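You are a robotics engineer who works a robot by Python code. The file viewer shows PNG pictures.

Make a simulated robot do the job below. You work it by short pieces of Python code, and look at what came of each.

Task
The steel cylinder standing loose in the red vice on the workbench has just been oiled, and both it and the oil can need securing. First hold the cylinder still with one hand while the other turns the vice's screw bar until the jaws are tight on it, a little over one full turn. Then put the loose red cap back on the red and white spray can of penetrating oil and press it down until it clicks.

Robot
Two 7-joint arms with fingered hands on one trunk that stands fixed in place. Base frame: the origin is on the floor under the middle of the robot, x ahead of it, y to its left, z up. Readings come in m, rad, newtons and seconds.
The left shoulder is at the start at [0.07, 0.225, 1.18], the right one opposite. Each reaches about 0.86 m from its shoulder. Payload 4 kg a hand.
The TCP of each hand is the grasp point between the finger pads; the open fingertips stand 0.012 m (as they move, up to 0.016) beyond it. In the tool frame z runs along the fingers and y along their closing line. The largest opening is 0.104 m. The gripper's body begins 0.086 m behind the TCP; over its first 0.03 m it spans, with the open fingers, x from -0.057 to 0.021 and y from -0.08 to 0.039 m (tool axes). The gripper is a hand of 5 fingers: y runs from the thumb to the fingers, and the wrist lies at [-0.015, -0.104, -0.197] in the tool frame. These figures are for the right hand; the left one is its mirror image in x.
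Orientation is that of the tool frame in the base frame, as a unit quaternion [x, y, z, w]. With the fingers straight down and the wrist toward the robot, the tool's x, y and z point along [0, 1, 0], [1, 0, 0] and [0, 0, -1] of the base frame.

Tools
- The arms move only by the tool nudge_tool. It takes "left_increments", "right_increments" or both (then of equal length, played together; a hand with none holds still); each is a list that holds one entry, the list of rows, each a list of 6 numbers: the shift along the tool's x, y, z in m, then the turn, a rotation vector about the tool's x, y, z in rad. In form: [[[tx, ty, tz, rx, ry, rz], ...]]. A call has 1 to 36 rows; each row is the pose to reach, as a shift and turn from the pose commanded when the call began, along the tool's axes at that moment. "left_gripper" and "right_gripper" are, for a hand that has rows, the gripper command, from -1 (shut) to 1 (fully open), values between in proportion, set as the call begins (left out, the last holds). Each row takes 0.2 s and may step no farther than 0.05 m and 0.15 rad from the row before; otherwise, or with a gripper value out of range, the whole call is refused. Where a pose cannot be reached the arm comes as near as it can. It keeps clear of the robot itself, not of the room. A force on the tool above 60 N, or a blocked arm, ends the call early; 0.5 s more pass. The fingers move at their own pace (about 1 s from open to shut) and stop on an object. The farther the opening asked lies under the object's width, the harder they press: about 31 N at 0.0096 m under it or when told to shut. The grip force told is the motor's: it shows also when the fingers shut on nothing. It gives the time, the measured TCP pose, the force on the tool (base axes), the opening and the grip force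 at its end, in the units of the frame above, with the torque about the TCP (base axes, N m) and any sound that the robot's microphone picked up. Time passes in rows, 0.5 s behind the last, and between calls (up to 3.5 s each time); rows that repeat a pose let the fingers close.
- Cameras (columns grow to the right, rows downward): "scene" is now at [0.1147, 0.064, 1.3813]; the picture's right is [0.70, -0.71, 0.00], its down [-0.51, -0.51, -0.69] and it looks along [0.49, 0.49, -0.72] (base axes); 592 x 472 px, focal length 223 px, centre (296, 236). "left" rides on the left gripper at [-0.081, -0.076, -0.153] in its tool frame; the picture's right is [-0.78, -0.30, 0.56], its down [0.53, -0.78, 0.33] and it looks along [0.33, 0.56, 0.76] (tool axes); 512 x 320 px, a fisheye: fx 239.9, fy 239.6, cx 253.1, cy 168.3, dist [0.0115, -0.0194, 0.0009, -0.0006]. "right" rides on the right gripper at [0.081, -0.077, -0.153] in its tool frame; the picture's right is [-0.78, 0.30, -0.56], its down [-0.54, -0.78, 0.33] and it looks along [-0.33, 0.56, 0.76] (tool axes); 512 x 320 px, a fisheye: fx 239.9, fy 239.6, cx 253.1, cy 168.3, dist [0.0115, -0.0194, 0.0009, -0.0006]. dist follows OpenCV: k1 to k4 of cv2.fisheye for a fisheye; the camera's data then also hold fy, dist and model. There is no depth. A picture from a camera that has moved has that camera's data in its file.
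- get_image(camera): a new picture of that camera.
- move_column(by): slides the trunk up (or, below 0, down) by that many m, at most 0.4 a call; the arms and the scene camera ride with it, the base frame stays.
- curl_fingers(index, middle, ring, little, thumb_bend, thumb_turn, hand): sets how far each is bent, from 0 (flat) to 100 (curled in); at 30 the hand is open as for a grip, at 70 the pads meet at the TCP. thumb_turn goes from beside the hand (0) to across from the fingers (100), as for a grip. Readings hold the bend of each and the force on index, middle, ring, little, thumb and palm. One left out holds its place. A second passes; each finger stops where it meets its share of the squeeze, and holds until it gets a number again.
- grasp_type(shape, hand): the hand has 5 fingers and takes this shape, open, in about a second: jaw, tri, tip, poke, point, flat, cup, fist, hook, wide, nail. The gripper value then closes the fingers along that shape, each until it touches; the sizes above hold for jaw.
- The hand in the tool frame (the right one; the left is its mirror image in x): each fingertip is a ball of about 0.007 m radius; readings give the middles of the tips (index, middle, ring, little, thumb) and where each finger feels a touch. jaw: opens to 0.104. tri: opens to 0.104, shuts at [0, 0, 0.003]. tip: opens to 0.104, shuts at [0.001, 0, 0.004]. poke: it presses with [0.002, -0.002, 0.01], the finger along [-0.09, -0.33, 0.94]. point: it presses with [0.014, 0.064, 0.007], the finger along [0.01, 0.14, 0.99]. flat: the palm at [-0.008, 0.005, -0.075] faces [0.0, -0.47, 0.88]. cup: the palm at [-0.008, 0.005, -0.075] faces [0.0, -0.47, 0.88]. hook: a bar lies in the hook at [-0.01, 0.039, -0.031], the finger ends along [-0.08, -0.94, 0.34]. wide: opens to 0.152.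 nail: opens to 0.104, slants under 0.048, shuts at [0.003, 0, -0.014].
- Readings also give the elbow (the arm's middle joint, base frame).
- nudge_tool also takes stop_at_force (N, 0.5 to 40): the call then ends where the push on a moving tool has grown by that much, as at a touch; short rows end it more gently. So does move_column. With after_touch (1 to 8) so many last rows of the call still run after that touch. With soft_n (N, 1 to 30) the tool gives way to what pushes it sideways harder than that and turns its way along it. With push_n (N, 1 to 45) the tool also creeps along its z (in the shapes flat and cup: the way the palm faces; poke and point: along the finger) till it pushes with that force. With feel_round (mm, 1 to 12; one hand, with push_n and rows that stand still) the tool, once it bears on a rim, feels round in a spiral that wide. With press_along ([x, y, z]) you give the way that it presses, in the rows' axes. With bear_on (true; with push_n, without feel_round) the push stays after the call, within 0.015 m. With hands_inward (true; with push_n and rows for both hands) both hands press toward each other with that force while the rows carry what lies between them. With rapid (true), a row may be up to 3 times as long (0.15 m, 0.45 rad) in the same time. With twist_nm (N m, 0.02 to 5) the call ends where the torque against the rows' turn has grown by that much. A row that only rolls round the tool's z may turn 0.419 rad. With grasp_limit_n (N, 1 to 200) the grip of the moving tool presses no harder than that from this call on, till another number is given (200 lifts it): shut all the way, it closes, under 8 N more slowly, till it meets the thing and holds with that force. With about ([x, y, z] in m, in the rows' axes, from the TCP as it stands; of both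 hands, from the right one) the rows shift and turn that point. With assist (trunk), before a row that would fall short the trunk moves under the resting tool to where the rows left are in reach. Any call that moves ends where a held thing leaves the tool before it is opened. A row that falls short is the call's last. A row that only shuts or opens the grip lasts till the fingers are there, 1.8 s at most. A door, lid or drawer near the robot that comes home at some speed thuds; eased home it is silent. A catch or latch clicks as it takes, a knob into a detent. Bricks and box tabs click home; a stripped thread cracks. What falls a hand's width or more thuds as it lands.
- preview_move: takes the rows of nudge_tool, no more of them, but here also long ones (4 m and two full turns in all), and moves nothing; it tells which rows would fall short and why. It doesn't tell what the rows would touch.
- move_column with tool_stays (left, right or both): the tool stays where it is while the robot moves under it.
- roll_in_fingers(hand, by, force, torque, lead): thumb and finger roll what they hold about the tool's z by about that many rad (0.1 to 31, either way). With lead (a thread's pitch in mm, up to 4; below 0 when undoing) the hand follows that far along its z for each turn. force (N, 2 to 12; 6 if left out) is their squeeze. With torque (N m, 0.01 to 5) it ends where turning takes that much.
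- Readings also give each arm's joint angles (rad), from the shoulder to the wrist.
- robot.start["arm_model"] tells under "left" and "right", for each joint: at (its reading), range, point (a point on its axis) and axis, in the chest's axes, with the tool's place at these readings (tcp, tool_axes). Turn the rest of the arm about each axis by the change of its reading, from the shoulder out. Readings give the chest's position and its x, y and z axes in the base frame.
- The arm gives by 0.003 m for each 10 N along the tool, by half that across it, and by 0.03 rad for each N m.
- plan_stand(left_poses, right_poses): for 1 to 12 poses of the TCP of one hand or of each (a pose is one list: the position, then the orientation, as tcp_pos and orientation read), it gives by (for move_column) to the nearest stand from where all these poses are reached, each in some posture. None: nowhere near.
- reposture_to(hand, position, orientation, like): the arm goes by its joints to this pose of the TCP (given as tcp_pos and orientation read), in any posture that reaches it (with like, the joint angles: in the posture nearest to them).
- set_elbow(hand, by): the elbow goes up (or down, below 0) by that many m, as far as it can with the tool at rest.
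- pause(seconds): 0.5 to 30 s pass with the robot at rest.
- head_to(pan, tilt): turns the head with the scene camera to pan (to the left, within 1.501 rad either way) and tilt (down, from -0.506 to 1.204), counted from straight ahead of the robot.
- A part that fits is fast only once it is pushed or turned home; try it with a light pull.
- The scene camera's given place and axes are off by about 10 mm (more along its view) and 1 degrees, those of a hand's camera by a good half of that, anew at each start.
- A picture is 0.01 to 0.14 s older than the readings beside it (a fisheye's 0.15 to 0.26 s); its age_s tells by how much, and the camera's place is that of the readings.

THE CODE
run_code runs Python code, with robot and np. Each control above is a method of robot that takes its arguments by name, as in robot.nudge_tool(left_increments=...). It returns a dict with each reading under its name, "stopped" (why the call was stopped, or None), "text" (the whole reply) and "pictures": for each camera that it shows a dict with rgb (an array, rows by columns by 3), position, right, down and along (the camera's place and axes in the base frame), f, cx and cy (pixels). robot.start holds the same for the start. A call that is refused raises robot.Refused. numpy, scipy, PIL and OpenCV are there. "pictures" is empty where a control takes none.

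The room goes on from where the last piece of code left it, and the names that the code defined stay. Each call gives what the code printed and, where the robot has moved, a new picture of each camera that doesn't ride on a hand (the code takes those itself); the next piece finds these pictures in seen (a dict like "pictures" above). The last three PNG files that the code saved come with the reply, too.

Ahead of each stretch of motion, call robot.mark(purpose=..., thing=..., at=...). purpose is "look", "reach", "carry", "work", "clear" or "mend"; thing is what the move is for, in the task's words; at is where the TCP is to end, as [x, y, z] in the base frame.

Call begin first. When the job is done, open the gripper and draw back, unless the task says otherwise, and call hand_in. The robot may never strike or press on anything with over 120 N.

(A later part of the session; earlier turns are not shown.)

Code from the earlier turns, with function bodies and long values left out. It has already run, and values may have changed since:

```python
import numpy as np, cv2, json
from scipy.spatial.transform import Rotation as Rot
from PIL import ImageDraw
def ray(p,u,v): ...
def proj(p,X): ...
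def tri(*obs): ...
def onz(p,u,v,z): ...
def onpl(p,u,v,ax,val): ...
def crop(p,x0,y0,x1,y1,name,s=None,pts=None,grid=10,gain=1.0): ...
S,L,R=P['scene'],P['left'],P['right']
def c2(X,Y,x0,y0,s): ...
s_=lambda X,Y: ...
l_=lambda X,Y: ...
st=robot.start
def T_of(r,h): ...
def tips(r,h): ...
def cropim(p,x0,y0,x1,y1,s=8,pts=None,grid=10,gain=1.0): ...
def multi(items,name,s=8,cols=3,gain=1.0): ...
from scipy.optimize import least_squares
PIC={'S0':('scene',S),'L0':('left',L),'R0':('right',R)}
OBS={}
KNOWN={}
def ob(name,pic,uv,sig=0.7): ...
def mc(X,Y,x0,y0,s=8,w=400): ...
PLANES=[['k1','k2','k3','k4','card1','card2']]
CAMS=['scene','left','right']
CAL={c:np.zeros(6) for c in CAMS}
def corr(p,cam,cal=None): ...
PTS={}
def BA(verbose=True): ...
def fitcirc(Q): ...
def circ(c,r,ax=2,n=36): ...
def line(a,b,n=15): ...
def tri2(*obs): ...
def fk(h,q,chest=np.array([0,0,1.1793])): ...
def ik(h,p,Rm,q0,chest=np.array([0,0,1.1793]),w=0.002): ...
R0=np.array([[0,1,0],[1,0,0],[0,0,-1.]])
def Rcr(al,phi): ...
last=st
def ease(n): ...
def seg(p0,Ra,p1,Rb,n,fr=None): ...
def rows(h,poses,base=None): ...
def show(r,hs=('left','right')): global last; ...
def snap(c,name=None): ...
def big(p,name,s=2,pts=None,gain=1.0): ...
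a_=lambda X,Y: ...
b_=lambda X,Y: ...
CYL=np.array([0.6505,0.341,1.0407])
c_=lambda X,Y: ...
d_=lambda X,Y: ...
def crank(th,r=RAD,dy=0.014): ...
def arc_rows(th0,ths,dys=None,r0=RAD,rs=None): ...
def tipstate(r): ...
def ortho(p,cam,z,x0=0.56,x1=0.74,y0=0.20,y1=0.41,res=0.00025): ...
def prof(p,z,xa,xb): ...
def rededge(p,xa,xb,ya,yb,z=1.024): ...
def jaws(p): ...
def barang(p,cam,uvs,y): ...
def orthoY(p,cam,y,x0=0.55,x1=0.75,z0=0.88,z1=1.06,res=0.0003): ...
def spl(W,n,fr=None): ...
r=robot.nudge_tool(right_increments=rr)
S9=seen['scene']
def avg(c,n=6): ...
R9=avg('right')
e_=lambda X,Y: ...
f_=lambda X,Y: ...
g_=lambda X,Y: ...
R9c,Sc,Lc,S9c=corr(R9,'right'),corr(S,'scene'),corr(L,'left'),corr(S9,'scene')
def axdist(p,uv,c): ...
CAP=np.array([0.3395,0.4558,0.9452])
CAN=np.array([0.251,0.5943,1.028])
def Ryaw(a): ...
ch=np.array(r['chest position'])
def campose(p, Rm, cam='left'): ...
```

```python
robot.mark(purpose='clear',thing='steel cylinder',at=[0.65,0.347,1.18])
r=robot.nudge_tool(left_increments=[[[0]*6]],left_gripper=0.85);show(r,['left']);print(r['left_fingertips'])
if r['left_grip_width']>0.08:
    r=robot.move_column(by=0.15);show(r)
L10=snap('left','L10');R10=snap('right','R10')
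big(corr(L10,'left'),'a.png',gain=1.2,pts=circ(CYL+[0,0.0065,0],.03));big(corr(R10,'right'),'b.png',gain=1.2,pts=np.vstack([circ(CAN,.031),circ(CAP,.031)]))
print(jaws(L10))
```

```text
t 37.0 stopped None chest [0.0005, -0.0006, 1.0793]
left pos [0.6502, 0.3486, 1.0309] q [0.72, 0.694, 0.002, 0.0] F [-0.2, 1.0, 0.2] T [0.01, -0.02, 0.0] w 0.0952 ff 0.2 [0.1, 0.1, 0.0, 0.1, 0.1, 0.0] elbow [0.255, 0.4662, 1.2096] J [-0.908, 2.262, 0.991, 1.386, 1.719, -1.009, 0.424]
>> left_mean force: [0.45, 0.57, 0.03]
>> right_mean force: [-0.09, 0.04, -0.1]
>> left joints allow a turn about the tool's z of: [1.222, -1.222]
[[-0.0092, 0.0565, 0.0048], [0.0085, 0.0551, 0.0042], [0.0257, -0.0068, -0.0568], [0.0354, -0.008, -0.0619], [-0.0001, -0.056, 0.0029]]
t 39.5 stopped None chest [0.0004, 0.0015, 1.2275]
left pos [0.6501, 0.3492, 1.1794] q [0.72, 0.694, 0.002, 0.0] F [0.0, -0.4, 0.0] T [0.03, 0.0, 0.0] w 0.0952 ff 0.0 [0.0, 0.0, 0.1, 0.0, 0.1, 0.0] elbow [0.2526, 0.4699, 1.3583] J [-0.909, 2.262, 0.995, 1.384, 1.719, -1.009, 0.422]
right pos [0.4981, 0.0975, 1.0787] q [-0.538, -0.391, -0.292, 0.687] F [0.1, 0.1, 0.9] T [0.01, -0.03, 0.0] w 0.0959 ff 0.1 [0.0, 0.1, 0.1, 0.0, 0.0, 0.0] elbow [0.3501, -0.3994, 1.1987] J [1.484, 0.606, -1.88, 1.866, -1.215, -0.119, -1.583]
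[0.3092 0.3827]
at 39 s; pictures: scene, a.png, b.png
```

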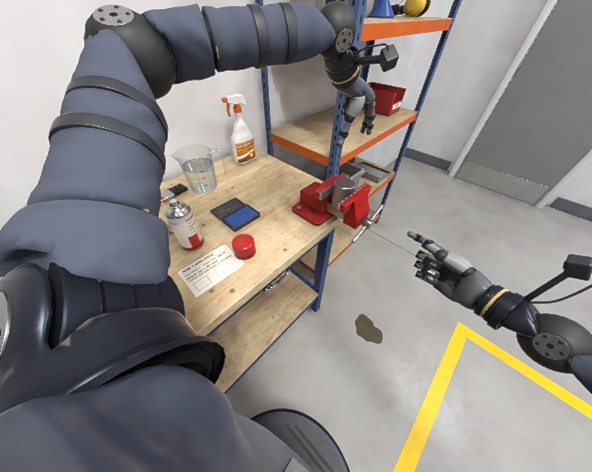

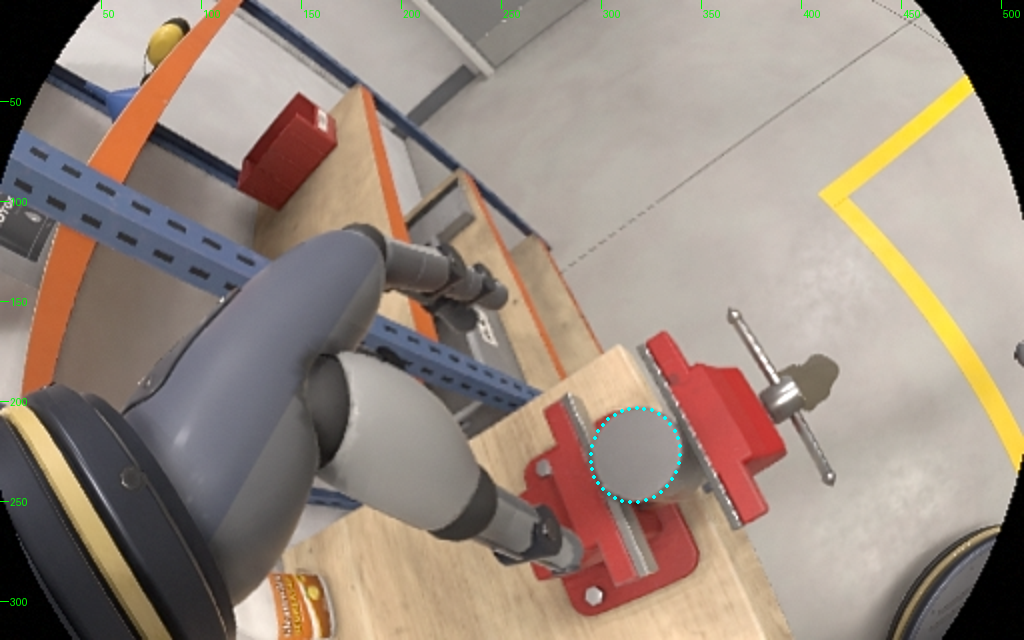

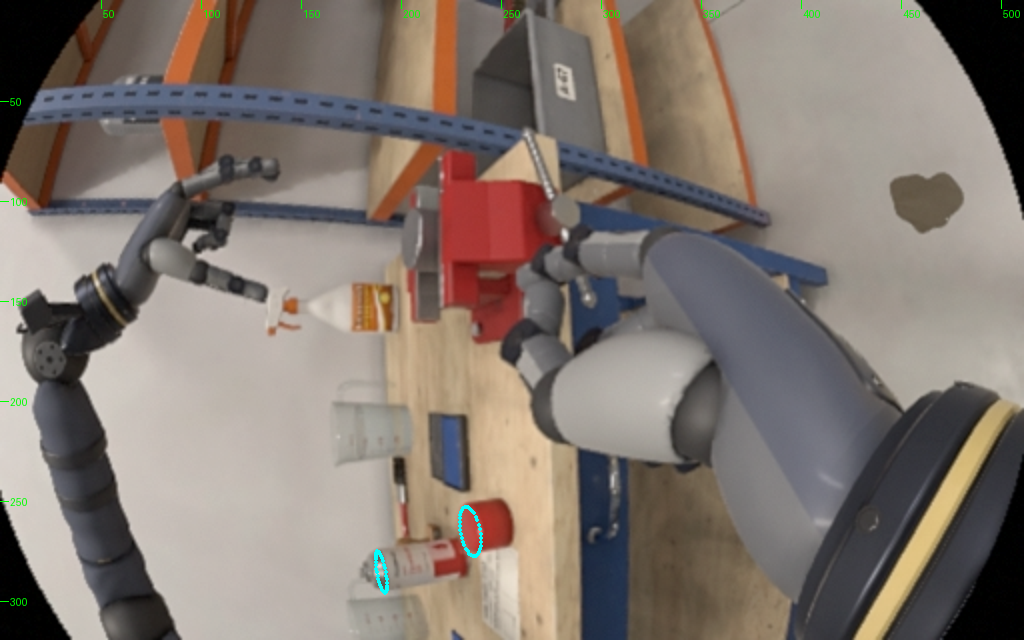

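```python
S10=seen['scene'];PIC['S10']=('scene',S10)
p0,Ra=T_of(last,'left')
pH=np.array([CAP[0],CAP[1],1.0])
n=14;fr=ease(n)
Pp=spl([p0,[0.50,0.405,1.135],[0.37,0.449,1.055],pH],n)
lp=[(Pp[i],seg(p0,Ra,pH,R0,n)[i][1]) for i in range(n)]
print(robot.preview_move(left_increments=rows('left',lp))['text'])
robot.mark(purpose='reach',thing='red cap',at=[float(CAP[0]),float(CAP[1]),0.931])
r=robot.nudge_tool(left_increments=rows('left',lp));show(r,['left']);r11=r
L11=avg('left',4);PIC['L11']=('left',L11)
MM=np.vstack([circ(CAN,.031),circ(CAP,.031),circ(CAN+[0,0,.0326],.007,n=8)])
big(corr(L11,'left'),'a.png',gain=1.2,pts=MM)
```

```text
every row is in reach
left fingertips at the last pose, as now bent (base frame): [[0.395, 0.447, 0.998], [0.394, 0.465, 0.998], [0.332, 0.481, 1.058], [0.331, 0.492, 1.064], [0.283, 0.456, 0.999]]
t 42.6 stopped None chest [-0.0, 0.0015, 1.2272]
left pos [0.3403, 0.4564, 1.0018] q [0.708, 0.707, 0.001, 0.0] F [-0.2, -0.3, -0.2] T [0.02, 0.0, 0.01] w 0.0952 ff 0.0 [0.1, 0.0, 0.0, 0.0, 0.0, 0.1] elbow [-0.0503, 0.4957, 1.08] J [-0.724, 0.894, 1.0, 2.302, 1.194, -1.353, 0.133]
>> left joints allow a turn about the tool's z of: [3.491, -2.793]
at 43 s; pictures: scene, a.png
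```

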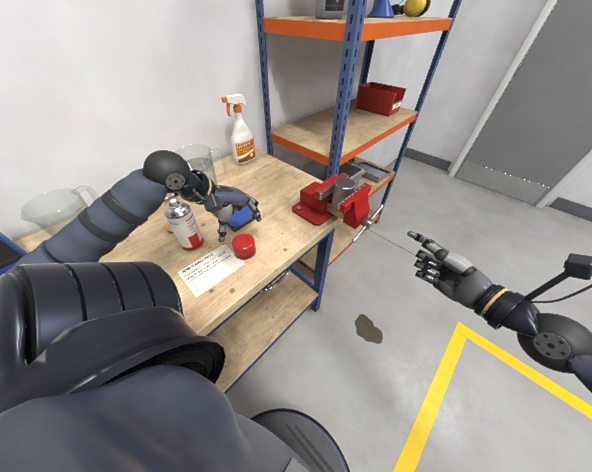

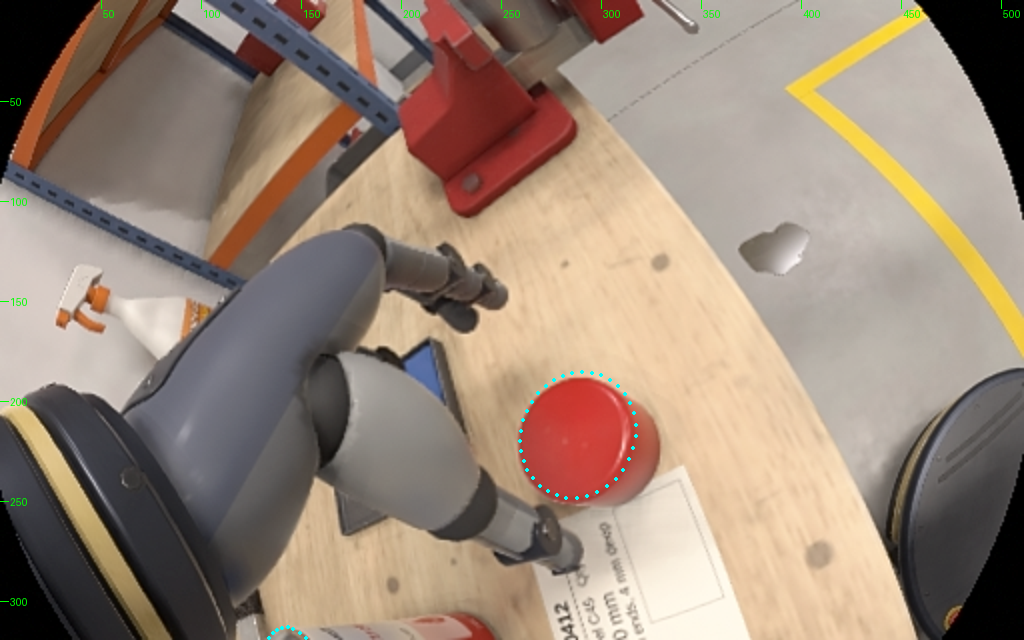

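```python
S11=avg('scene',4);PIC['S11']=('scene',S11)
cropim(L11,235,170,425,320,s=6,gain=1.1).save('a.png')
multi([(L11,305,105,355,155),(L11,380,20,430,70),(L11,210,65,260,115),(L11,170,268,220,318),(S11,220,220,270,270),(S11,160,180,210,230)],'b.png')
```

```text
at 43 s; pictures: a.png, b.png
```

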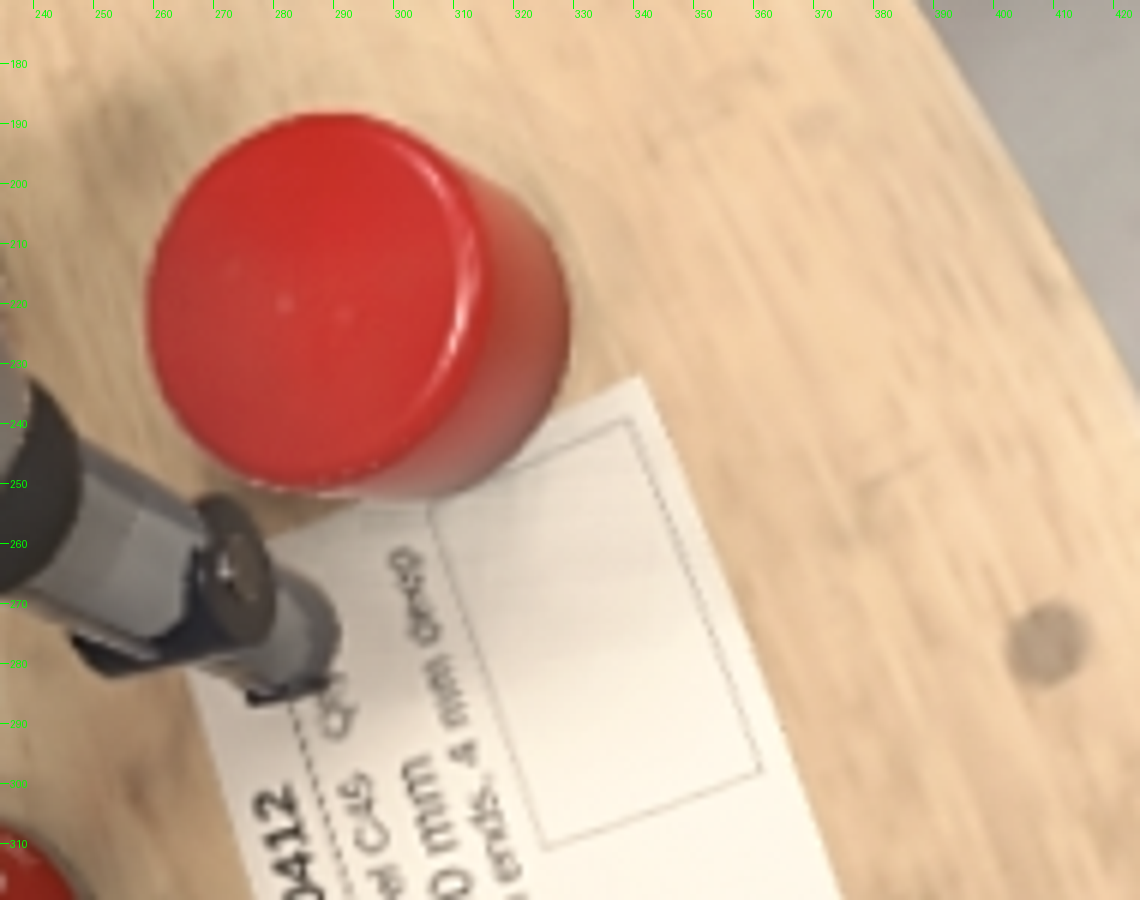

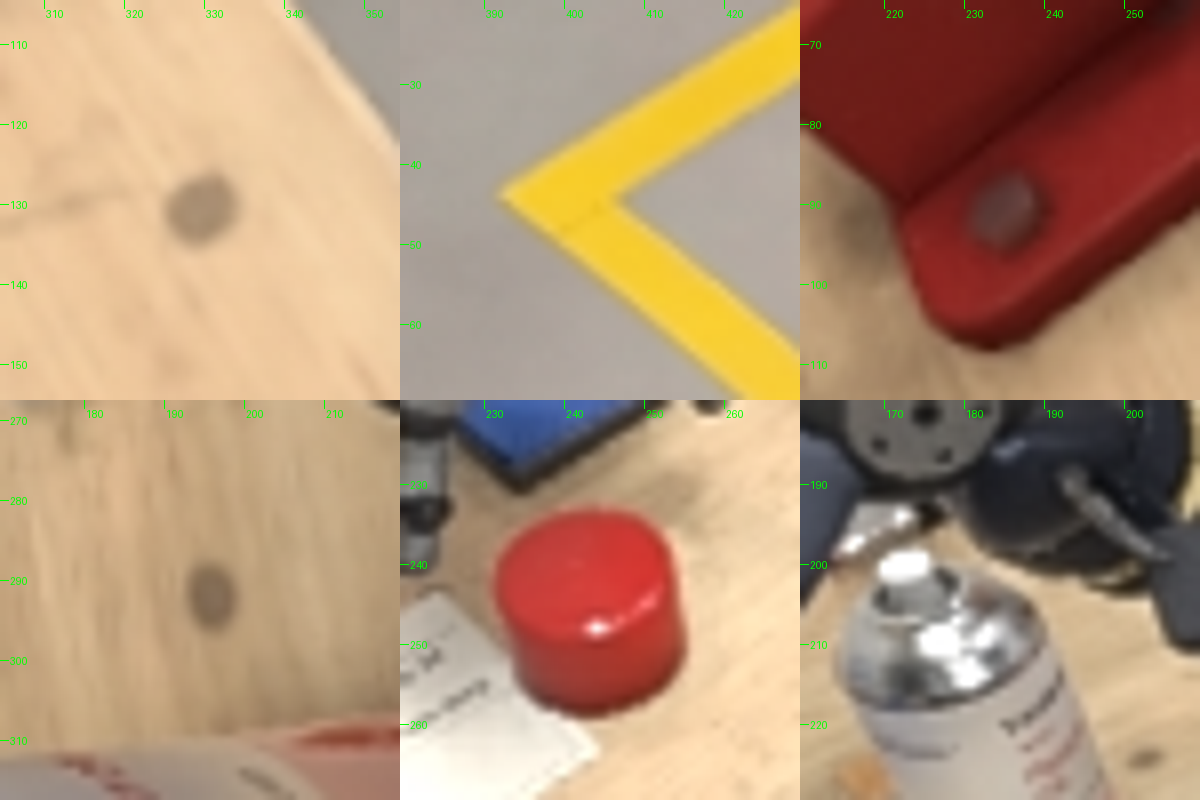

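```python
h_=lambda X,Y:c2(X,Y,235,170,6)
ob('k1','L11',mc(202,210,305,105),.4);ob('y_out','L11',mc(496,194,380,20));ob('y_in','L11',mc(617,199,380,20));ob('bolt','L11',mc(1005,208,210,65),1)
ob('k4','L11',mc(211,598,170,268),.4);ob('k2','L11',h_(1047,644),.4);ob('card2','L11',h_(641,375),.5);ob('captop','L11',h_(317,301),1.0)
ob('captop','S11',mc(584,572,220,220),.6);ob('card2','S11',mc(601,749,220,220));ob('card1','S11',mc(440,590,220,220));ob('noz','S11',mc(903,566,160,180),.6);ob('k4','S11',mc(1145,759,160,180),.5)
from scipy.sparse import lil_matrix
PN={}
def BA2(verbose=False):
    names=list(OBS);pics=sorted({o[0] for n in names for o in OBS[n]})
    x0=[CAL[c] for c in CAMS]+[PN.get(k,np.zeros(6)) for k in pics]
    for n in names:
        if n in PTS: x0.append(PTS[n])
        elif n in KNOWN and not np.isnan(KNOWN[n][0]).any(): x0.append(KNOWN[n][0])
        else: x0.append(tri(*[(corr(PIC[p][1],PIC[p][0]),u,v) for p,u,v,s in OBS[n]])[0])
    x0=np.concatenate(x0);o=18+6*len(pics)
    by={k:[(i,u,v,s) for i,n in enumerate(names) for p,u,v,s in OBS[n] if p==k] for k in pics};by={k:np.array(v) for k,v in by.items()}
    def f(x):
        X=x[o:].reshape(-1,3);r=[]
        for i,c in enumerate(CAMS): r.append(x[6*i:6*i+6]/(np.array([.01,.01,.015,.0175,.0175,.0175])*(1 if c=='scene' else .55)))
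        for j,k in enumerate(pics):
            c,p=PIC[k];i=CAMS.index(c);pn=x[18+6*j:24+6*j];r.append(pn/np.array([.0008]*3+[.002]*3))
            q=corr(p,c,x[6*i:6*i+6]+pn);b=by[k];r.append(((proj(q,X[b[:,0].astype(int)])-b[:,1:3])/b[:,3:4]).ravel())
        for i,n in enumerate(names):
            if n in KNOWN: k,s=KNOWN[n];m=~np.isnan(k);r.append((X[i][m]-k[m])/s)
        for pl in PLANES:
            z=np.array([X[names.index(n)][2] for n in pl]);r.append((z-z.mean())/.0005)
        return np.concatenate(r)
    sol=least_squares(f,x0,loss='soft_l1',f_scale=2.0,x_scale=0.01,max_nfev=25);x=sol.x
    sd=np.sqrt(np.diag(np.linalg.inv(sol.jac.T@sol.jac)))
    for i,c in enumerate(CAMS): CAL[c]=x[6*i:6*i+6].copy();print(c,CAL[c],sd[6*i:6*i+6])
    for j,k in enumerate(pics): PN[k]=x[18+6*j:24+6*j].copy()
    for i,n in enumerate(names): PTS[n]=x[o+3*i:o+3*i+3].copy()
    print('cost',sol.cost,len(sol.fun)-len(x))
    for n in ['noz','captop','k1','cyl']: i=names.index(n);print(n,PTS[n],sd[o+3*i:o+3*i+3])
def cpic(k): c,p=PIC[k];return corr(p,c,CAL[c]+PN.get(k,0))
BA2()
top=[(146,310),(335,111),(305,492),(200,175),(195,440),(420,135)];bot=[(571,320),(545,232),(540,415),(480,478)]
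for q in (cpic('L11'),corr(L11,'left')):
    def fc(x): return [np.linalg.norm(onz(q,*h_(*uv),0.9435)[:2]-x[:2])-x[2] for uv in top]+[np.linalg.norm(onz(q,*h_(*uv),0.9005)[:2]-x[:2])-x[2] for uv in bot]
    s=least_squares(fc,[.34,.456,.031]);print(s.x,s.fun)
```

```text
scene [ 0.0098  0.006   0.0225 -0.001   0.0298  0.0073] [0.0023 0.0021 0.0019 0.0036 0.0036 0.0033]
left [-0.0019  0.0018  0.003  -0.0152 -0.0081 -0.0091] [0.0014 0.0012 0.0015 0.0034 0.0035 0.0032]
right [-0.0016  0.0024  0.0007 -0.0063  0.0023  0.0035] [0.0016 0.0013 0.0015 0.0031 0.0039 0.0034]
cost 33.25558734835268 190
noz [0.2511 0.5971 1.0604] [0.0017 0.0035 0.0025]
captop [0.3397 0.4582 0.9444] [0.0014 0.0016 0.0022]
k1 [0.4274 0.3796 0.8994] [0.0015 0.0012 0.0022]
cyl [0.65   0.3402 1.0407] [0.0011 0.0011 0.0014]
[0.3403 0.4594 0.0315] [ 0.0001 -0.0001  0.0005 -0.0001 -0.0003  0.0003  0.0001  0.0001 -0.0007
  0.0002]
[0.3395 0.4591 0.0314] [ 0.0001 -0.0001  0.0005 -0.0001 -0.0003  0.0003  0.0001  0.     -0.0007
  0.0002]
at 43 s; pictures: none, as the robot has not moved
```

```python
CAP=np.array([0.3398,0.459,0.9448])
pG=np.array([CAP[0],CAP[1],0.9315])
lp=seg(*T_of(last,'left'),pG,R0,6,fr=ease(6))
robot.mark(purpose='reach',thing='red cap',at=[float(x) for x in pG])
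r=robot.nudge_tool(left_increments=rows('left',lp));show(r,['left'])
L12=snap('left');big(corr(L12,'left'),'a.png',gain=1.2,pts=circ(CAP,.0314))
if r['stopped'] is None and np.linalg.norm(r['left_wrist_force'])<3 and np.linalg.norm(np.array(r['left_tcp_pos'])[:2]-CAP[:2])<0.003:
    r=robot.nudge_tool(left_increments=[[[0]*6]],left_gripper=-1);show(r,['left']);print(r['left_fingertips'])
    r13=r
    L13=avg('left',4);big(corr(L13,'left'),'b.png',gain=1.2,pts=circ(CAP,.0314))
```

```text
t 44.2 stopped None chest [-0.0, 0.0015, 1.2272]
left pos [0.3385, 0.4604, 0.9324] q [0.708, 0.707, 0.001, 0.0] F [-0.3, 0.3, -0.4] T [0.01, 0.0, -0.04] w 0.0952 ff 0.2 [0.1, 0.0, 0.0, 0.0, 0.0, 0.0] elbow [-0.0678, 0.469, 1.0557] J [-0.742, 0.799, 0.82, 2.241, 1.056, -1.187, 0.051]
>> left joints allow a turn about the tool's z of: [3.491, -1.222]
t 46.3 stopped None chest [-0.0001, 0.0014, 1.2272]
left pos [0.3384, 0.4603, 0.9327] q [0.708, 0.707, 0.001, 0.0] F [0.6, 0.1, 0.2] T [-0.03, -0.03, -0.02] w 0.0612 ff 30.6 [3.6, 4.4, 0.0, 0.1, 8.3, 0.1] elbow [-0.0678, 0.469, 1.0557] J [-0.744, 0.799, 0.82, 2.243, 1.056, -1.187, 0.051]
>> left_mean force: [0.1, 0.06, 0.01]
>> left_touch: [[-0.0086, 0.0289, 0.0046], [0.0088, 0.0296, 0.0037], -, -, [-0.001, -0.0358, 0.0028]]
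>> right_mean force: [-0.2, -0.13, 0.15]
>> left joints allow a turn about the tool's z of: [3.491, -1.222]
[[-0.0087, 0.0338, 0.0034], [0.009, 0.0344, 0.0043], [0.0254, -0.0068, -0.0564], [0.0371, -0.0082, -0.0612], [-0.0004, -0.0415, 0.0032]]
at 46 s; pictures: scene, a.png, b.png
```

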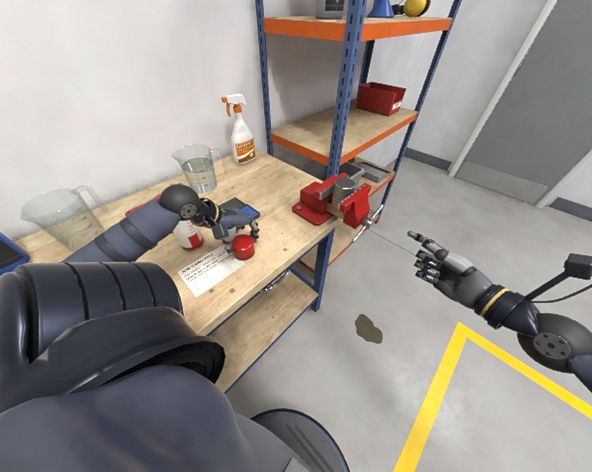

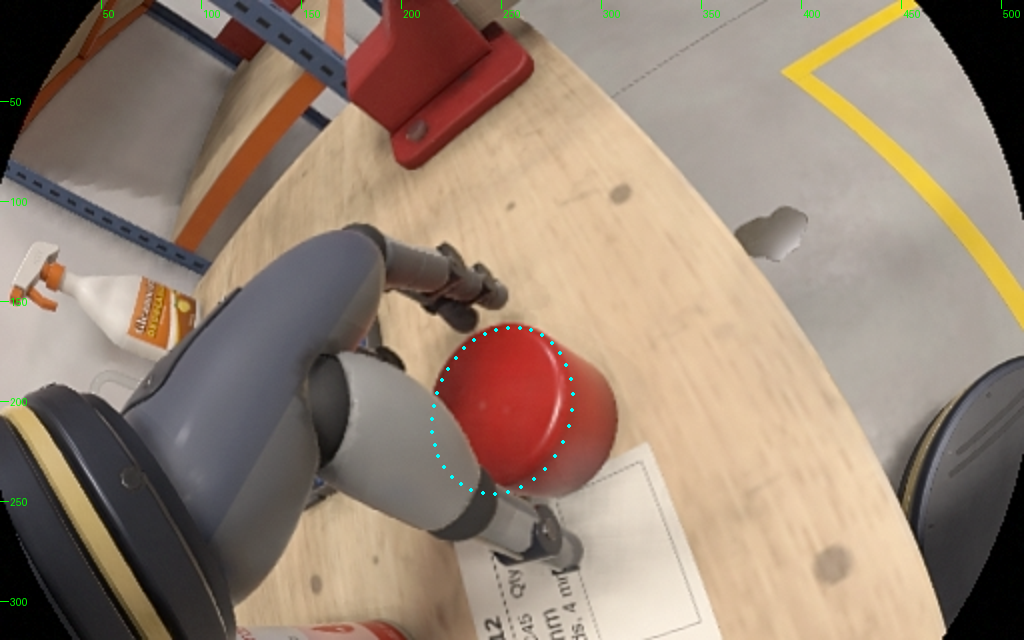

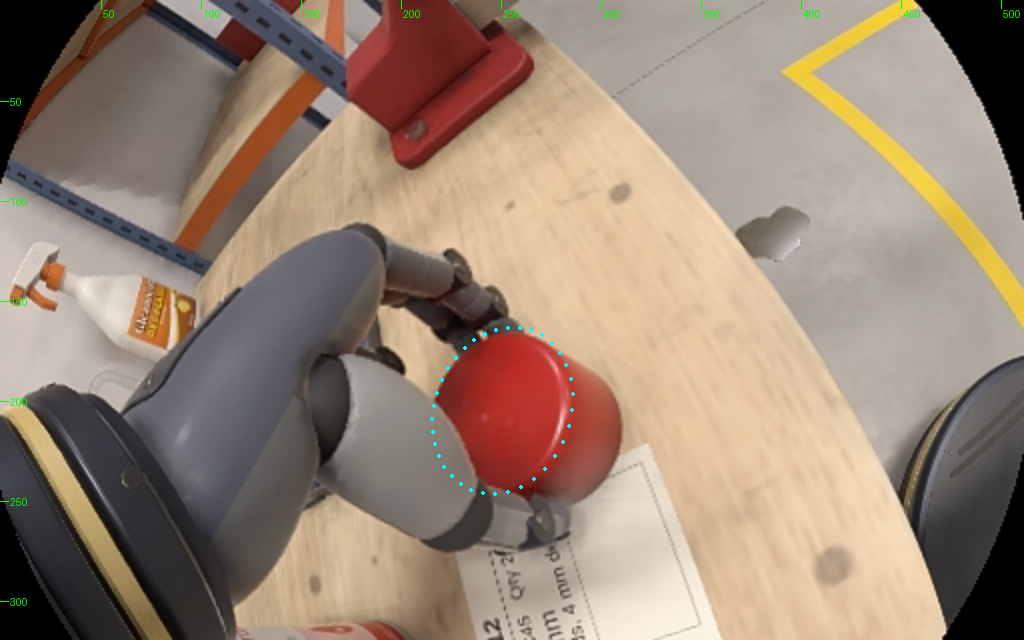

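```python
CAN=np.array([0.2511,0.5975,1.028])
p0,Ra=T_of(last,'left')
pH=np.array([CAN[0]+0.0035,CAN[1],1.112])
n=14
Pp=spl([p0,p0+[-0.001,0.001,0.05],[0.33,0.472,1.05],[0.305,0.512,1.107],pH],n)
print(Pp)
lp=[(p,R0) for p in Pp]
print(robot.preview_move(left_increments=rows('left',lp))['text'])
robot.mark(purpose='carry',thing='red cap onto the spray can',at=[float(pH[0]),float(pH[1]),1.06])
r=robot.nudge_tool(left_increments=rows('left',lp));show(r,['left']);print(r['left_fingertips']);r14=r
L14=avg('left',5);R14=avg('right',6);S14=avg('scene',5)
PIC['L14']=('left',L14);PIC['R14']=('right',R14);PIC['S14']=('scene',S14)
MM=np.vstack([circ(CAN,.031),circ(CAN+[0,0,.0326],.007,n=8),circ([CAN[0],CAN[1],.9],.031)])
cropim(corr(L14,'left'),195,135,365,310,s=5,pts=MM,gain=1.2).save('a.png')
cropim(corr(R14,'right'),135,250,245,320,s=10,gain=1.2).save('b.png')
cropim(corr(S14,'scene'),125,135,225,260,s=7,gain=1.1).save('c.png')
```

```text
[[0.3384 0.4603 0.9367]
 [0.3383 0.4604 0.9486]
 [0.3378 0.4608 0.9683]
 [0.3367 0.4621 0.9959]
 [0.334  0.466  1.0239]
 [0.33   0.4719 1.0498]
 [0.3231 0.4828 1.0764]
 [0.3127 0.4994 1.0998]
 [0.3014 0.5178 1.1078]
 [0.289  0.5387 1.11  ]
 [0.2749 0.5626 1.1113]
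 [0.2639 0.5814 1.1119]
 [0.257  0.5934 1.112 ]
 [0.2546 0.5975 1.112 ]]
every row is in reach
left fingertips at the last pose, as now bent (base frame): [[0.289, 0.587, 1.107], [0.288, 0.605, 1.107], [0.248, 0.621, 1.168], [0.247, 0.632, 1.175], [0.215, 0.595, 1.108]]
t 49.6 stopped None chest [-0.0001, 0.0016, 1.2271]
left pos [0.2556, 0.5955, 1.1108] q [0.707, 0.707, 0.001, -0.002] F [0.2, 1.3, -0.5] T [-0.01, 0.01, 0.05] w 0.0502 ff 31.1 [15.5, 15.5, 0.0, 0.0, 30.3, 0.0] elbow [-0.0412, 0.5044, 1.0897] J [-0.682, 0.941, 1.531, 1.916, 1.487, -1.766, -0.291]
>> left_touch: [[-0.0081, 0.0289, 0.004], [0.0083, 0.0287, 0.0037], -, -, [-0.0004, -0.0355, 0.0025]]
>> left joints allow a turn about the tool's z of: [1.222, -1.396]
[[-0.0094, 0.0324, 0.0042], [0.0084, 0.0325, 0.004], [0.0253, -0.0043, -0.0662], [0.0373, -0.0061, -0.0714], [-0.0012, -0.0399, 0.0028]]
at 50 s; pictures: scene, a.png, b.png, c.png
```

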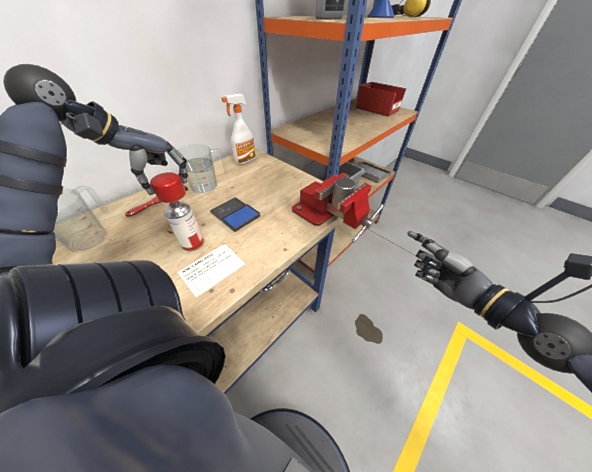

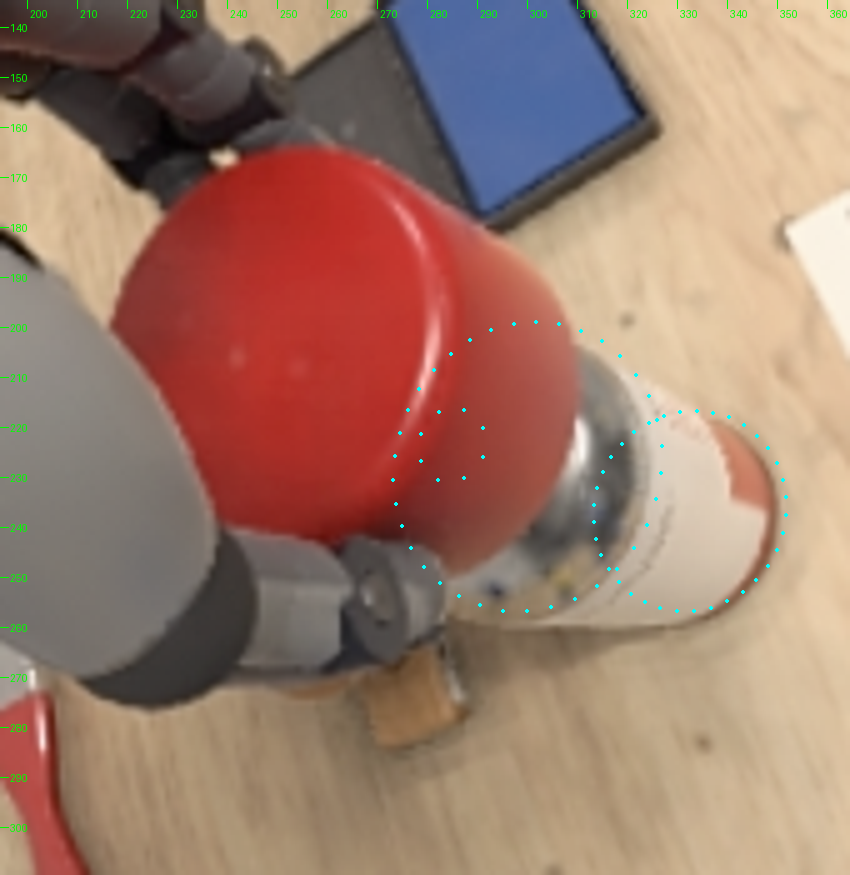

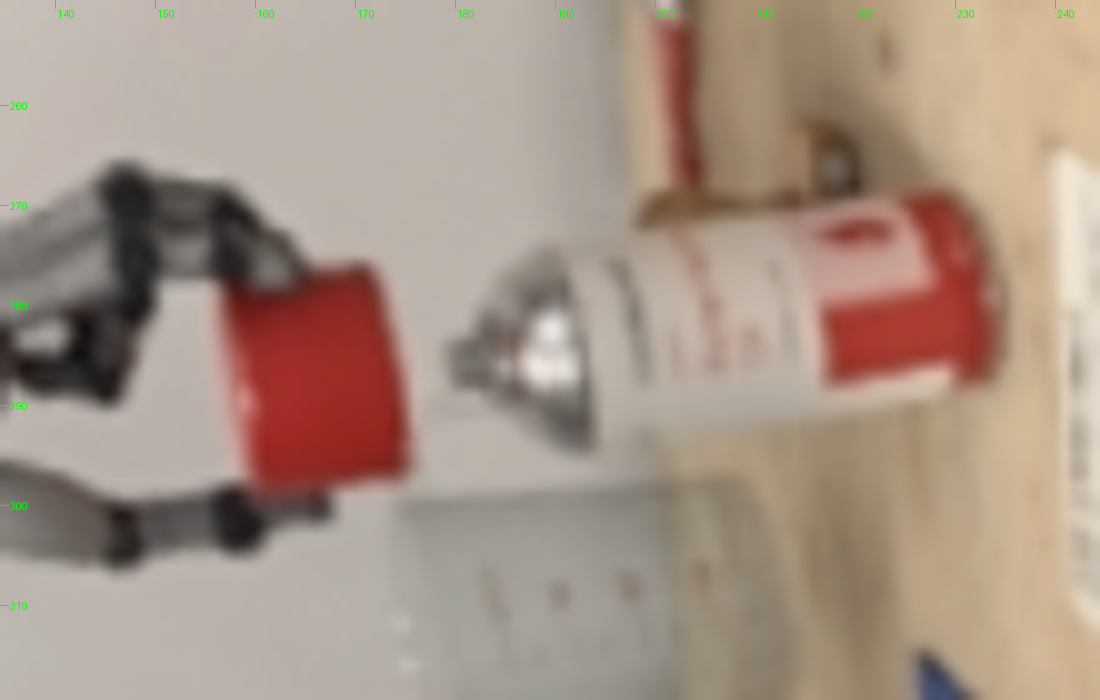

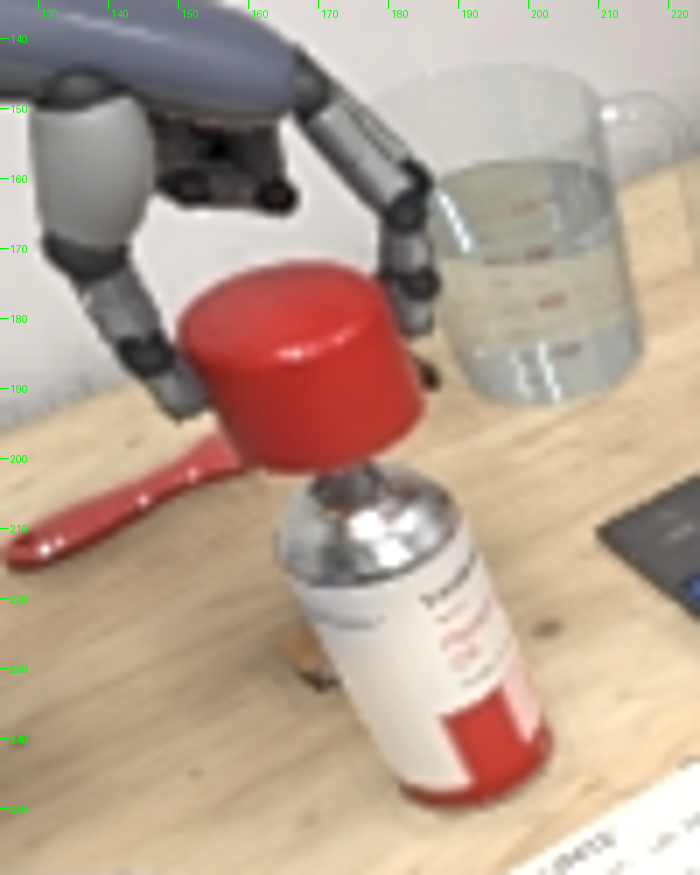

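```python
from scipy.spatial import ConvexHull
from scipy.ndimage import map_coordinates, gaussian_filter
def rings(c,tilt,prof,n=120):
    Rm=Rot.from_rotvec([tilt[0],tilt[1],0]).as_matrix();t=np.linspace(0,2*np.pi,n,endpoint=False)
    return np.vstack([np.c_[r*np.cos(t),r*np.sin(t),np.full(n,z)] for r,z in prof])@Rm.T+c
def capprof(Rc=.0314,H=.0445,f=.004): return [(Rc,0)]+[(Rc-f+f*np.cos(a),H-f+f*np.sin(a)) for a in np.linspace(0,np.pi/2,4)]
def hull(q,X):
    uv=proj(q,X);return uv[ConvexHull(uv).vertices]
def sdist(poly,pts):
    a=poly;b=np.roll(poly,-1,0);e=b-a;nrm=np.c_[e[:,1],-e[:,0]]/np.linalg.norm(e,axis=1)[:,None]
    return ((pts[:,None,:]-a[None])*nrm[None]).sum(2).max(1)
def resample(poly,step):
    Pq=np.vstack([poly,poly[:1]]);s=np.r_[0,np.cumsum(np.linalg.norm(np.diff(Pq,axis=0),axis=1))];t=np.arange(0,s[-1],step)
    f=lambda t:np.c_[np.interp(t%s[-1],s,Pq[:,0]),np.interp(t%s[-1],s,Pq[:,1])]
    d=f(t+.5)-f(t-.5);d/=np.linalg.norm(d,axis=1)[:,None];return f(t),np.c_[d[:,1],-d[:,0]]
def edges(img,poly,keep,rng=3,step=2,thr=3):
    im=gaussian_filter(img.astype(float),(0.4,0.4,0));Pq,N=resample(poly,step);out=[]
    for p,nv in zip(Pq,N):
        if not keep(*p): continue
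        t=np.arange(-rng-1,rng+1.01,.1);xy=p+t[:,None]*nv
        v=np.stack([map_coordinates(im[...,k],[xy[:,1],xy[:,0]],order=1,mode='nearest') for k in range(3)],1)
        g=np.linalg.norm(v[10:]-v[:-10],axis=1);tt=t[5:-5];i=np.argmax(g)
        if g[i]>thr and 2<i<len(g)-3:
            m=(g>0.8*g[i])&(abs(tt-tt[i])<1.2);out.append(p+nv*(tt[m]*g[m]).sum()/g[m].sum())
    return np.array(out)
def draw(p,box,s,polys=(),pts=(),gain=1.2):
    im=cropim(p,*box,s=s,gain=gain);d=ImageDraw.Draw(im);tf=lambda u:((u[0]-box[0]+.5)*s,(u[1]-box[1]+.5)*s)
    for pl in polys: d.line([tf(u) for u in list(pl)+[pl[0]]],fill=(0,255,255))
    for ps in pts:
        for u in ps: X,Y=tf(u);d.ellipse([X-1.5,Y-1.5,X+1.5,Y+1.5],fill=(255,255,0))
    return im
V={'L':corr(L14,'left'),'R':corr(R14,'right'),'S':corr(S14,'scene')}
BOX={'L':(195,145,365,275),'R':(145,255,245,310),'S':(135,160,215,260)}
capx=np.array([0.2522,0.5955,1.079,0,0]);canx=np.array([0.2485,0.5985,0.031])
def capX(x): return rings(x[:3],x[3:5],capprof())
def canX(x,zt=1.027): return rings(np.array([x[0],x[1],0]),[0,0],[(x[2],.9005),(x[2],zt)])
for k,nm,s in [('L','a',6),('R','b',10),('S','c',9)]:
    draw(V[k],BOX[k],s,[hull(V[k],capX(capx)),hull(V[k],canX(canx))]).save(nm+'.png')
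```

```text
at 50 s; pictures: a.png, b.png, c.png
```

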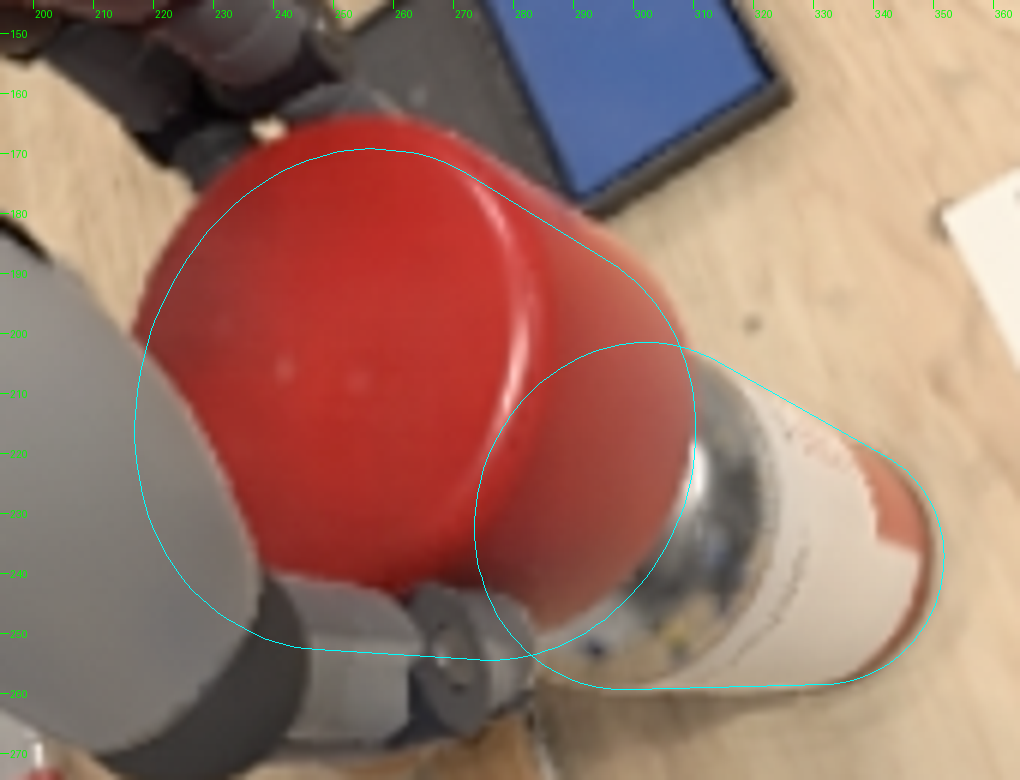

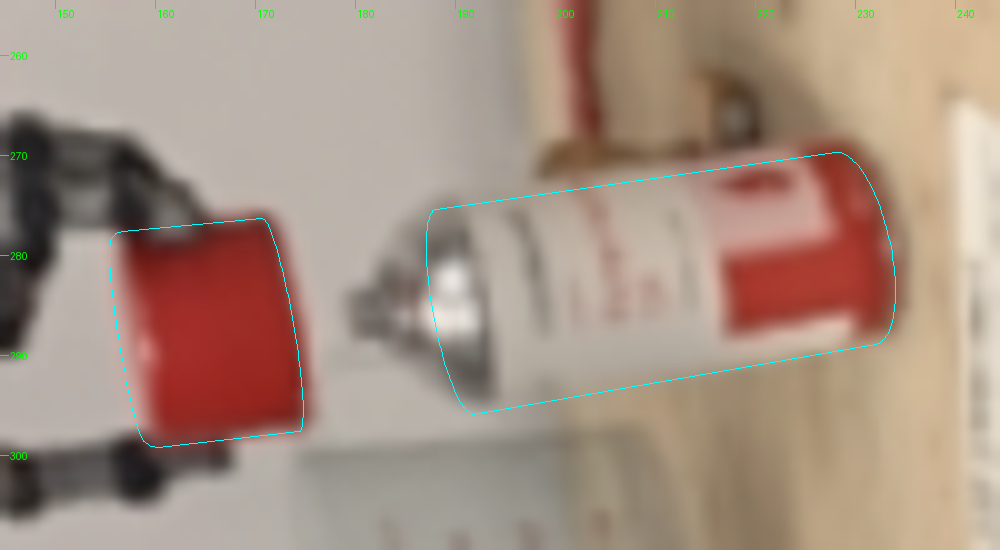

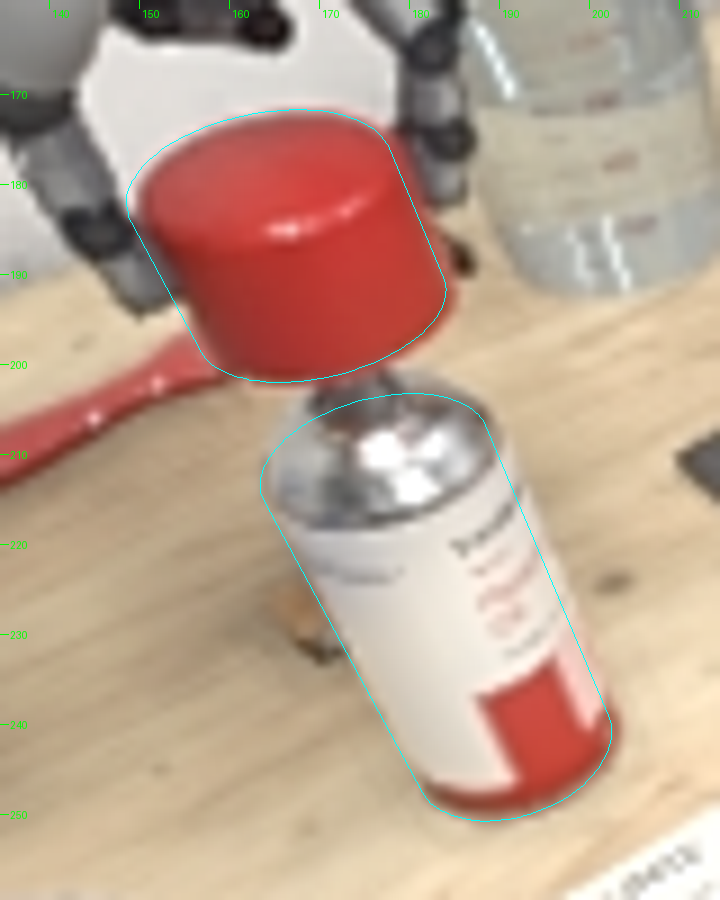

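```python
keepcap={'L':lambda u,v:(v<198 and not(234<u<244 and v<170)) or (u>287 and v<248),
         'R':lambda u,v:u>167 or (158<v*0+u<167 and False) or (u<159 and 281<v<296),
         'S':lambda u,v:(v<180 and u<176) or (v>190 and u>160 and not(169<u<179 and v>198)) }
keepcan={'L':lambda u,v:(u>316 and v<222) or (v>255 and 297<u<336) ,
         'R':lambda u,v:(193<u<206 and v>288) or (226<u<232),
         'S':lambda u,v:(214<v<222) or (v>233 and v<246) or (u>190 and 212<v<240)}
capx=np.array([0.2555,0.5945,1.079,0,0]);canx=np.array([0.2495,0.599,0.031])
off={'L':np.zeros(2),'R':np.array([.6,-1.]),'S':np.array([.7,-.3])}
for it in range(4):
    E={k:(edges(V[k]['rgb'],hull(V[k],capX(capx))+off[k],keepcap[k],rng=3 if k=='L' else 1.5,step=3 if k=='L' else 1.5),
          edges(V[k]['rgb'],hull(V[k],canX(canx))+off[k],keepcan[k],rng=2 if k=='L' else 1.5,step=2 if k=='L' else 1.5)) for k in V}
    def f(x):
        r=[]
        for k,o in (('L',np.zeros(2)),('R',x[8:10]),('S',x[10:12])):
            r+=[sdist(hull(V[k],capX(x[:5]))+o,E[k][0])/.4,sdist(hull(V[k],canX(x[5:8]))+o,E[k][1])/.4]
        r+=[x[8:12]/1.5,[(x[2]-1.079)/.002]]
        return np.concatenate(r)
    s=least_squares(f,np.r_[capx,canx,off['R'],off['S']],loss='soft_l1',x_scale=[.001]*3+[.01]*2+[.001]*3+[1]*4,diff_step=None)
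    capx,canx=s.x[:5],s.x[5:8];off['R']=s.x[8:10];off['S']=s.x[10:12]
    print(s.x,s.cost,len(s.fun))
print(np.sqrt(np.diag(np.linalg.inv(s.jac.T@s.jac))))
print('can - cap bottom',canx[:2]-capx[:2],'tilt deg',np.degrees(capx[3:]))
for k,nm,sc in [('L','a',6),('R','b',10),('S','c',9)]:
    draw(V[k],BOX[k],sc,[hull(V[k],capX(capx))+off[k],hull(V[k],canX(canx))+off[k]],E[k]).save(nm+'.png')
```

```text
[ 0.2538  0.5927  1.0839  0.0057 -0.0051  0.2509  0.6026  0.0322  2.4533
 -0.5857  1.0153  1.6187] 105.79114552757883 208
[ 0.2537  0.5926  1.0842  0.0044 -0.0087  0.251   0.603   0.0322  2.6018
 -0.5543  1.033   1.737 ] 104.87582207100783 212
[ 0.2537  0.5927  1.0842  0.0051 -0.0065  0.2511  0.6035  0.0321  2.5827
 -0.478   1.0342  1.7332] 99.06765735588183 208
[ 0.2537  0.5927  1.0841  0.005  -0.0068  0.2514  0.6043  0.0321  2.5597
 -0.4531  0.9731  1.7418] 95.19996720700166 207
[0.0002 0.0002 0.0003 0.008  0.011  0.0005 0.0007 0.0002 0.15   0.1491
 0.1407 0.1176]
can - cap bottom [-0.0023  0.0116] tilt deg [ 0.2837 -0.3903]
at 50 s; pictures: a.png, b.png, c.png
```

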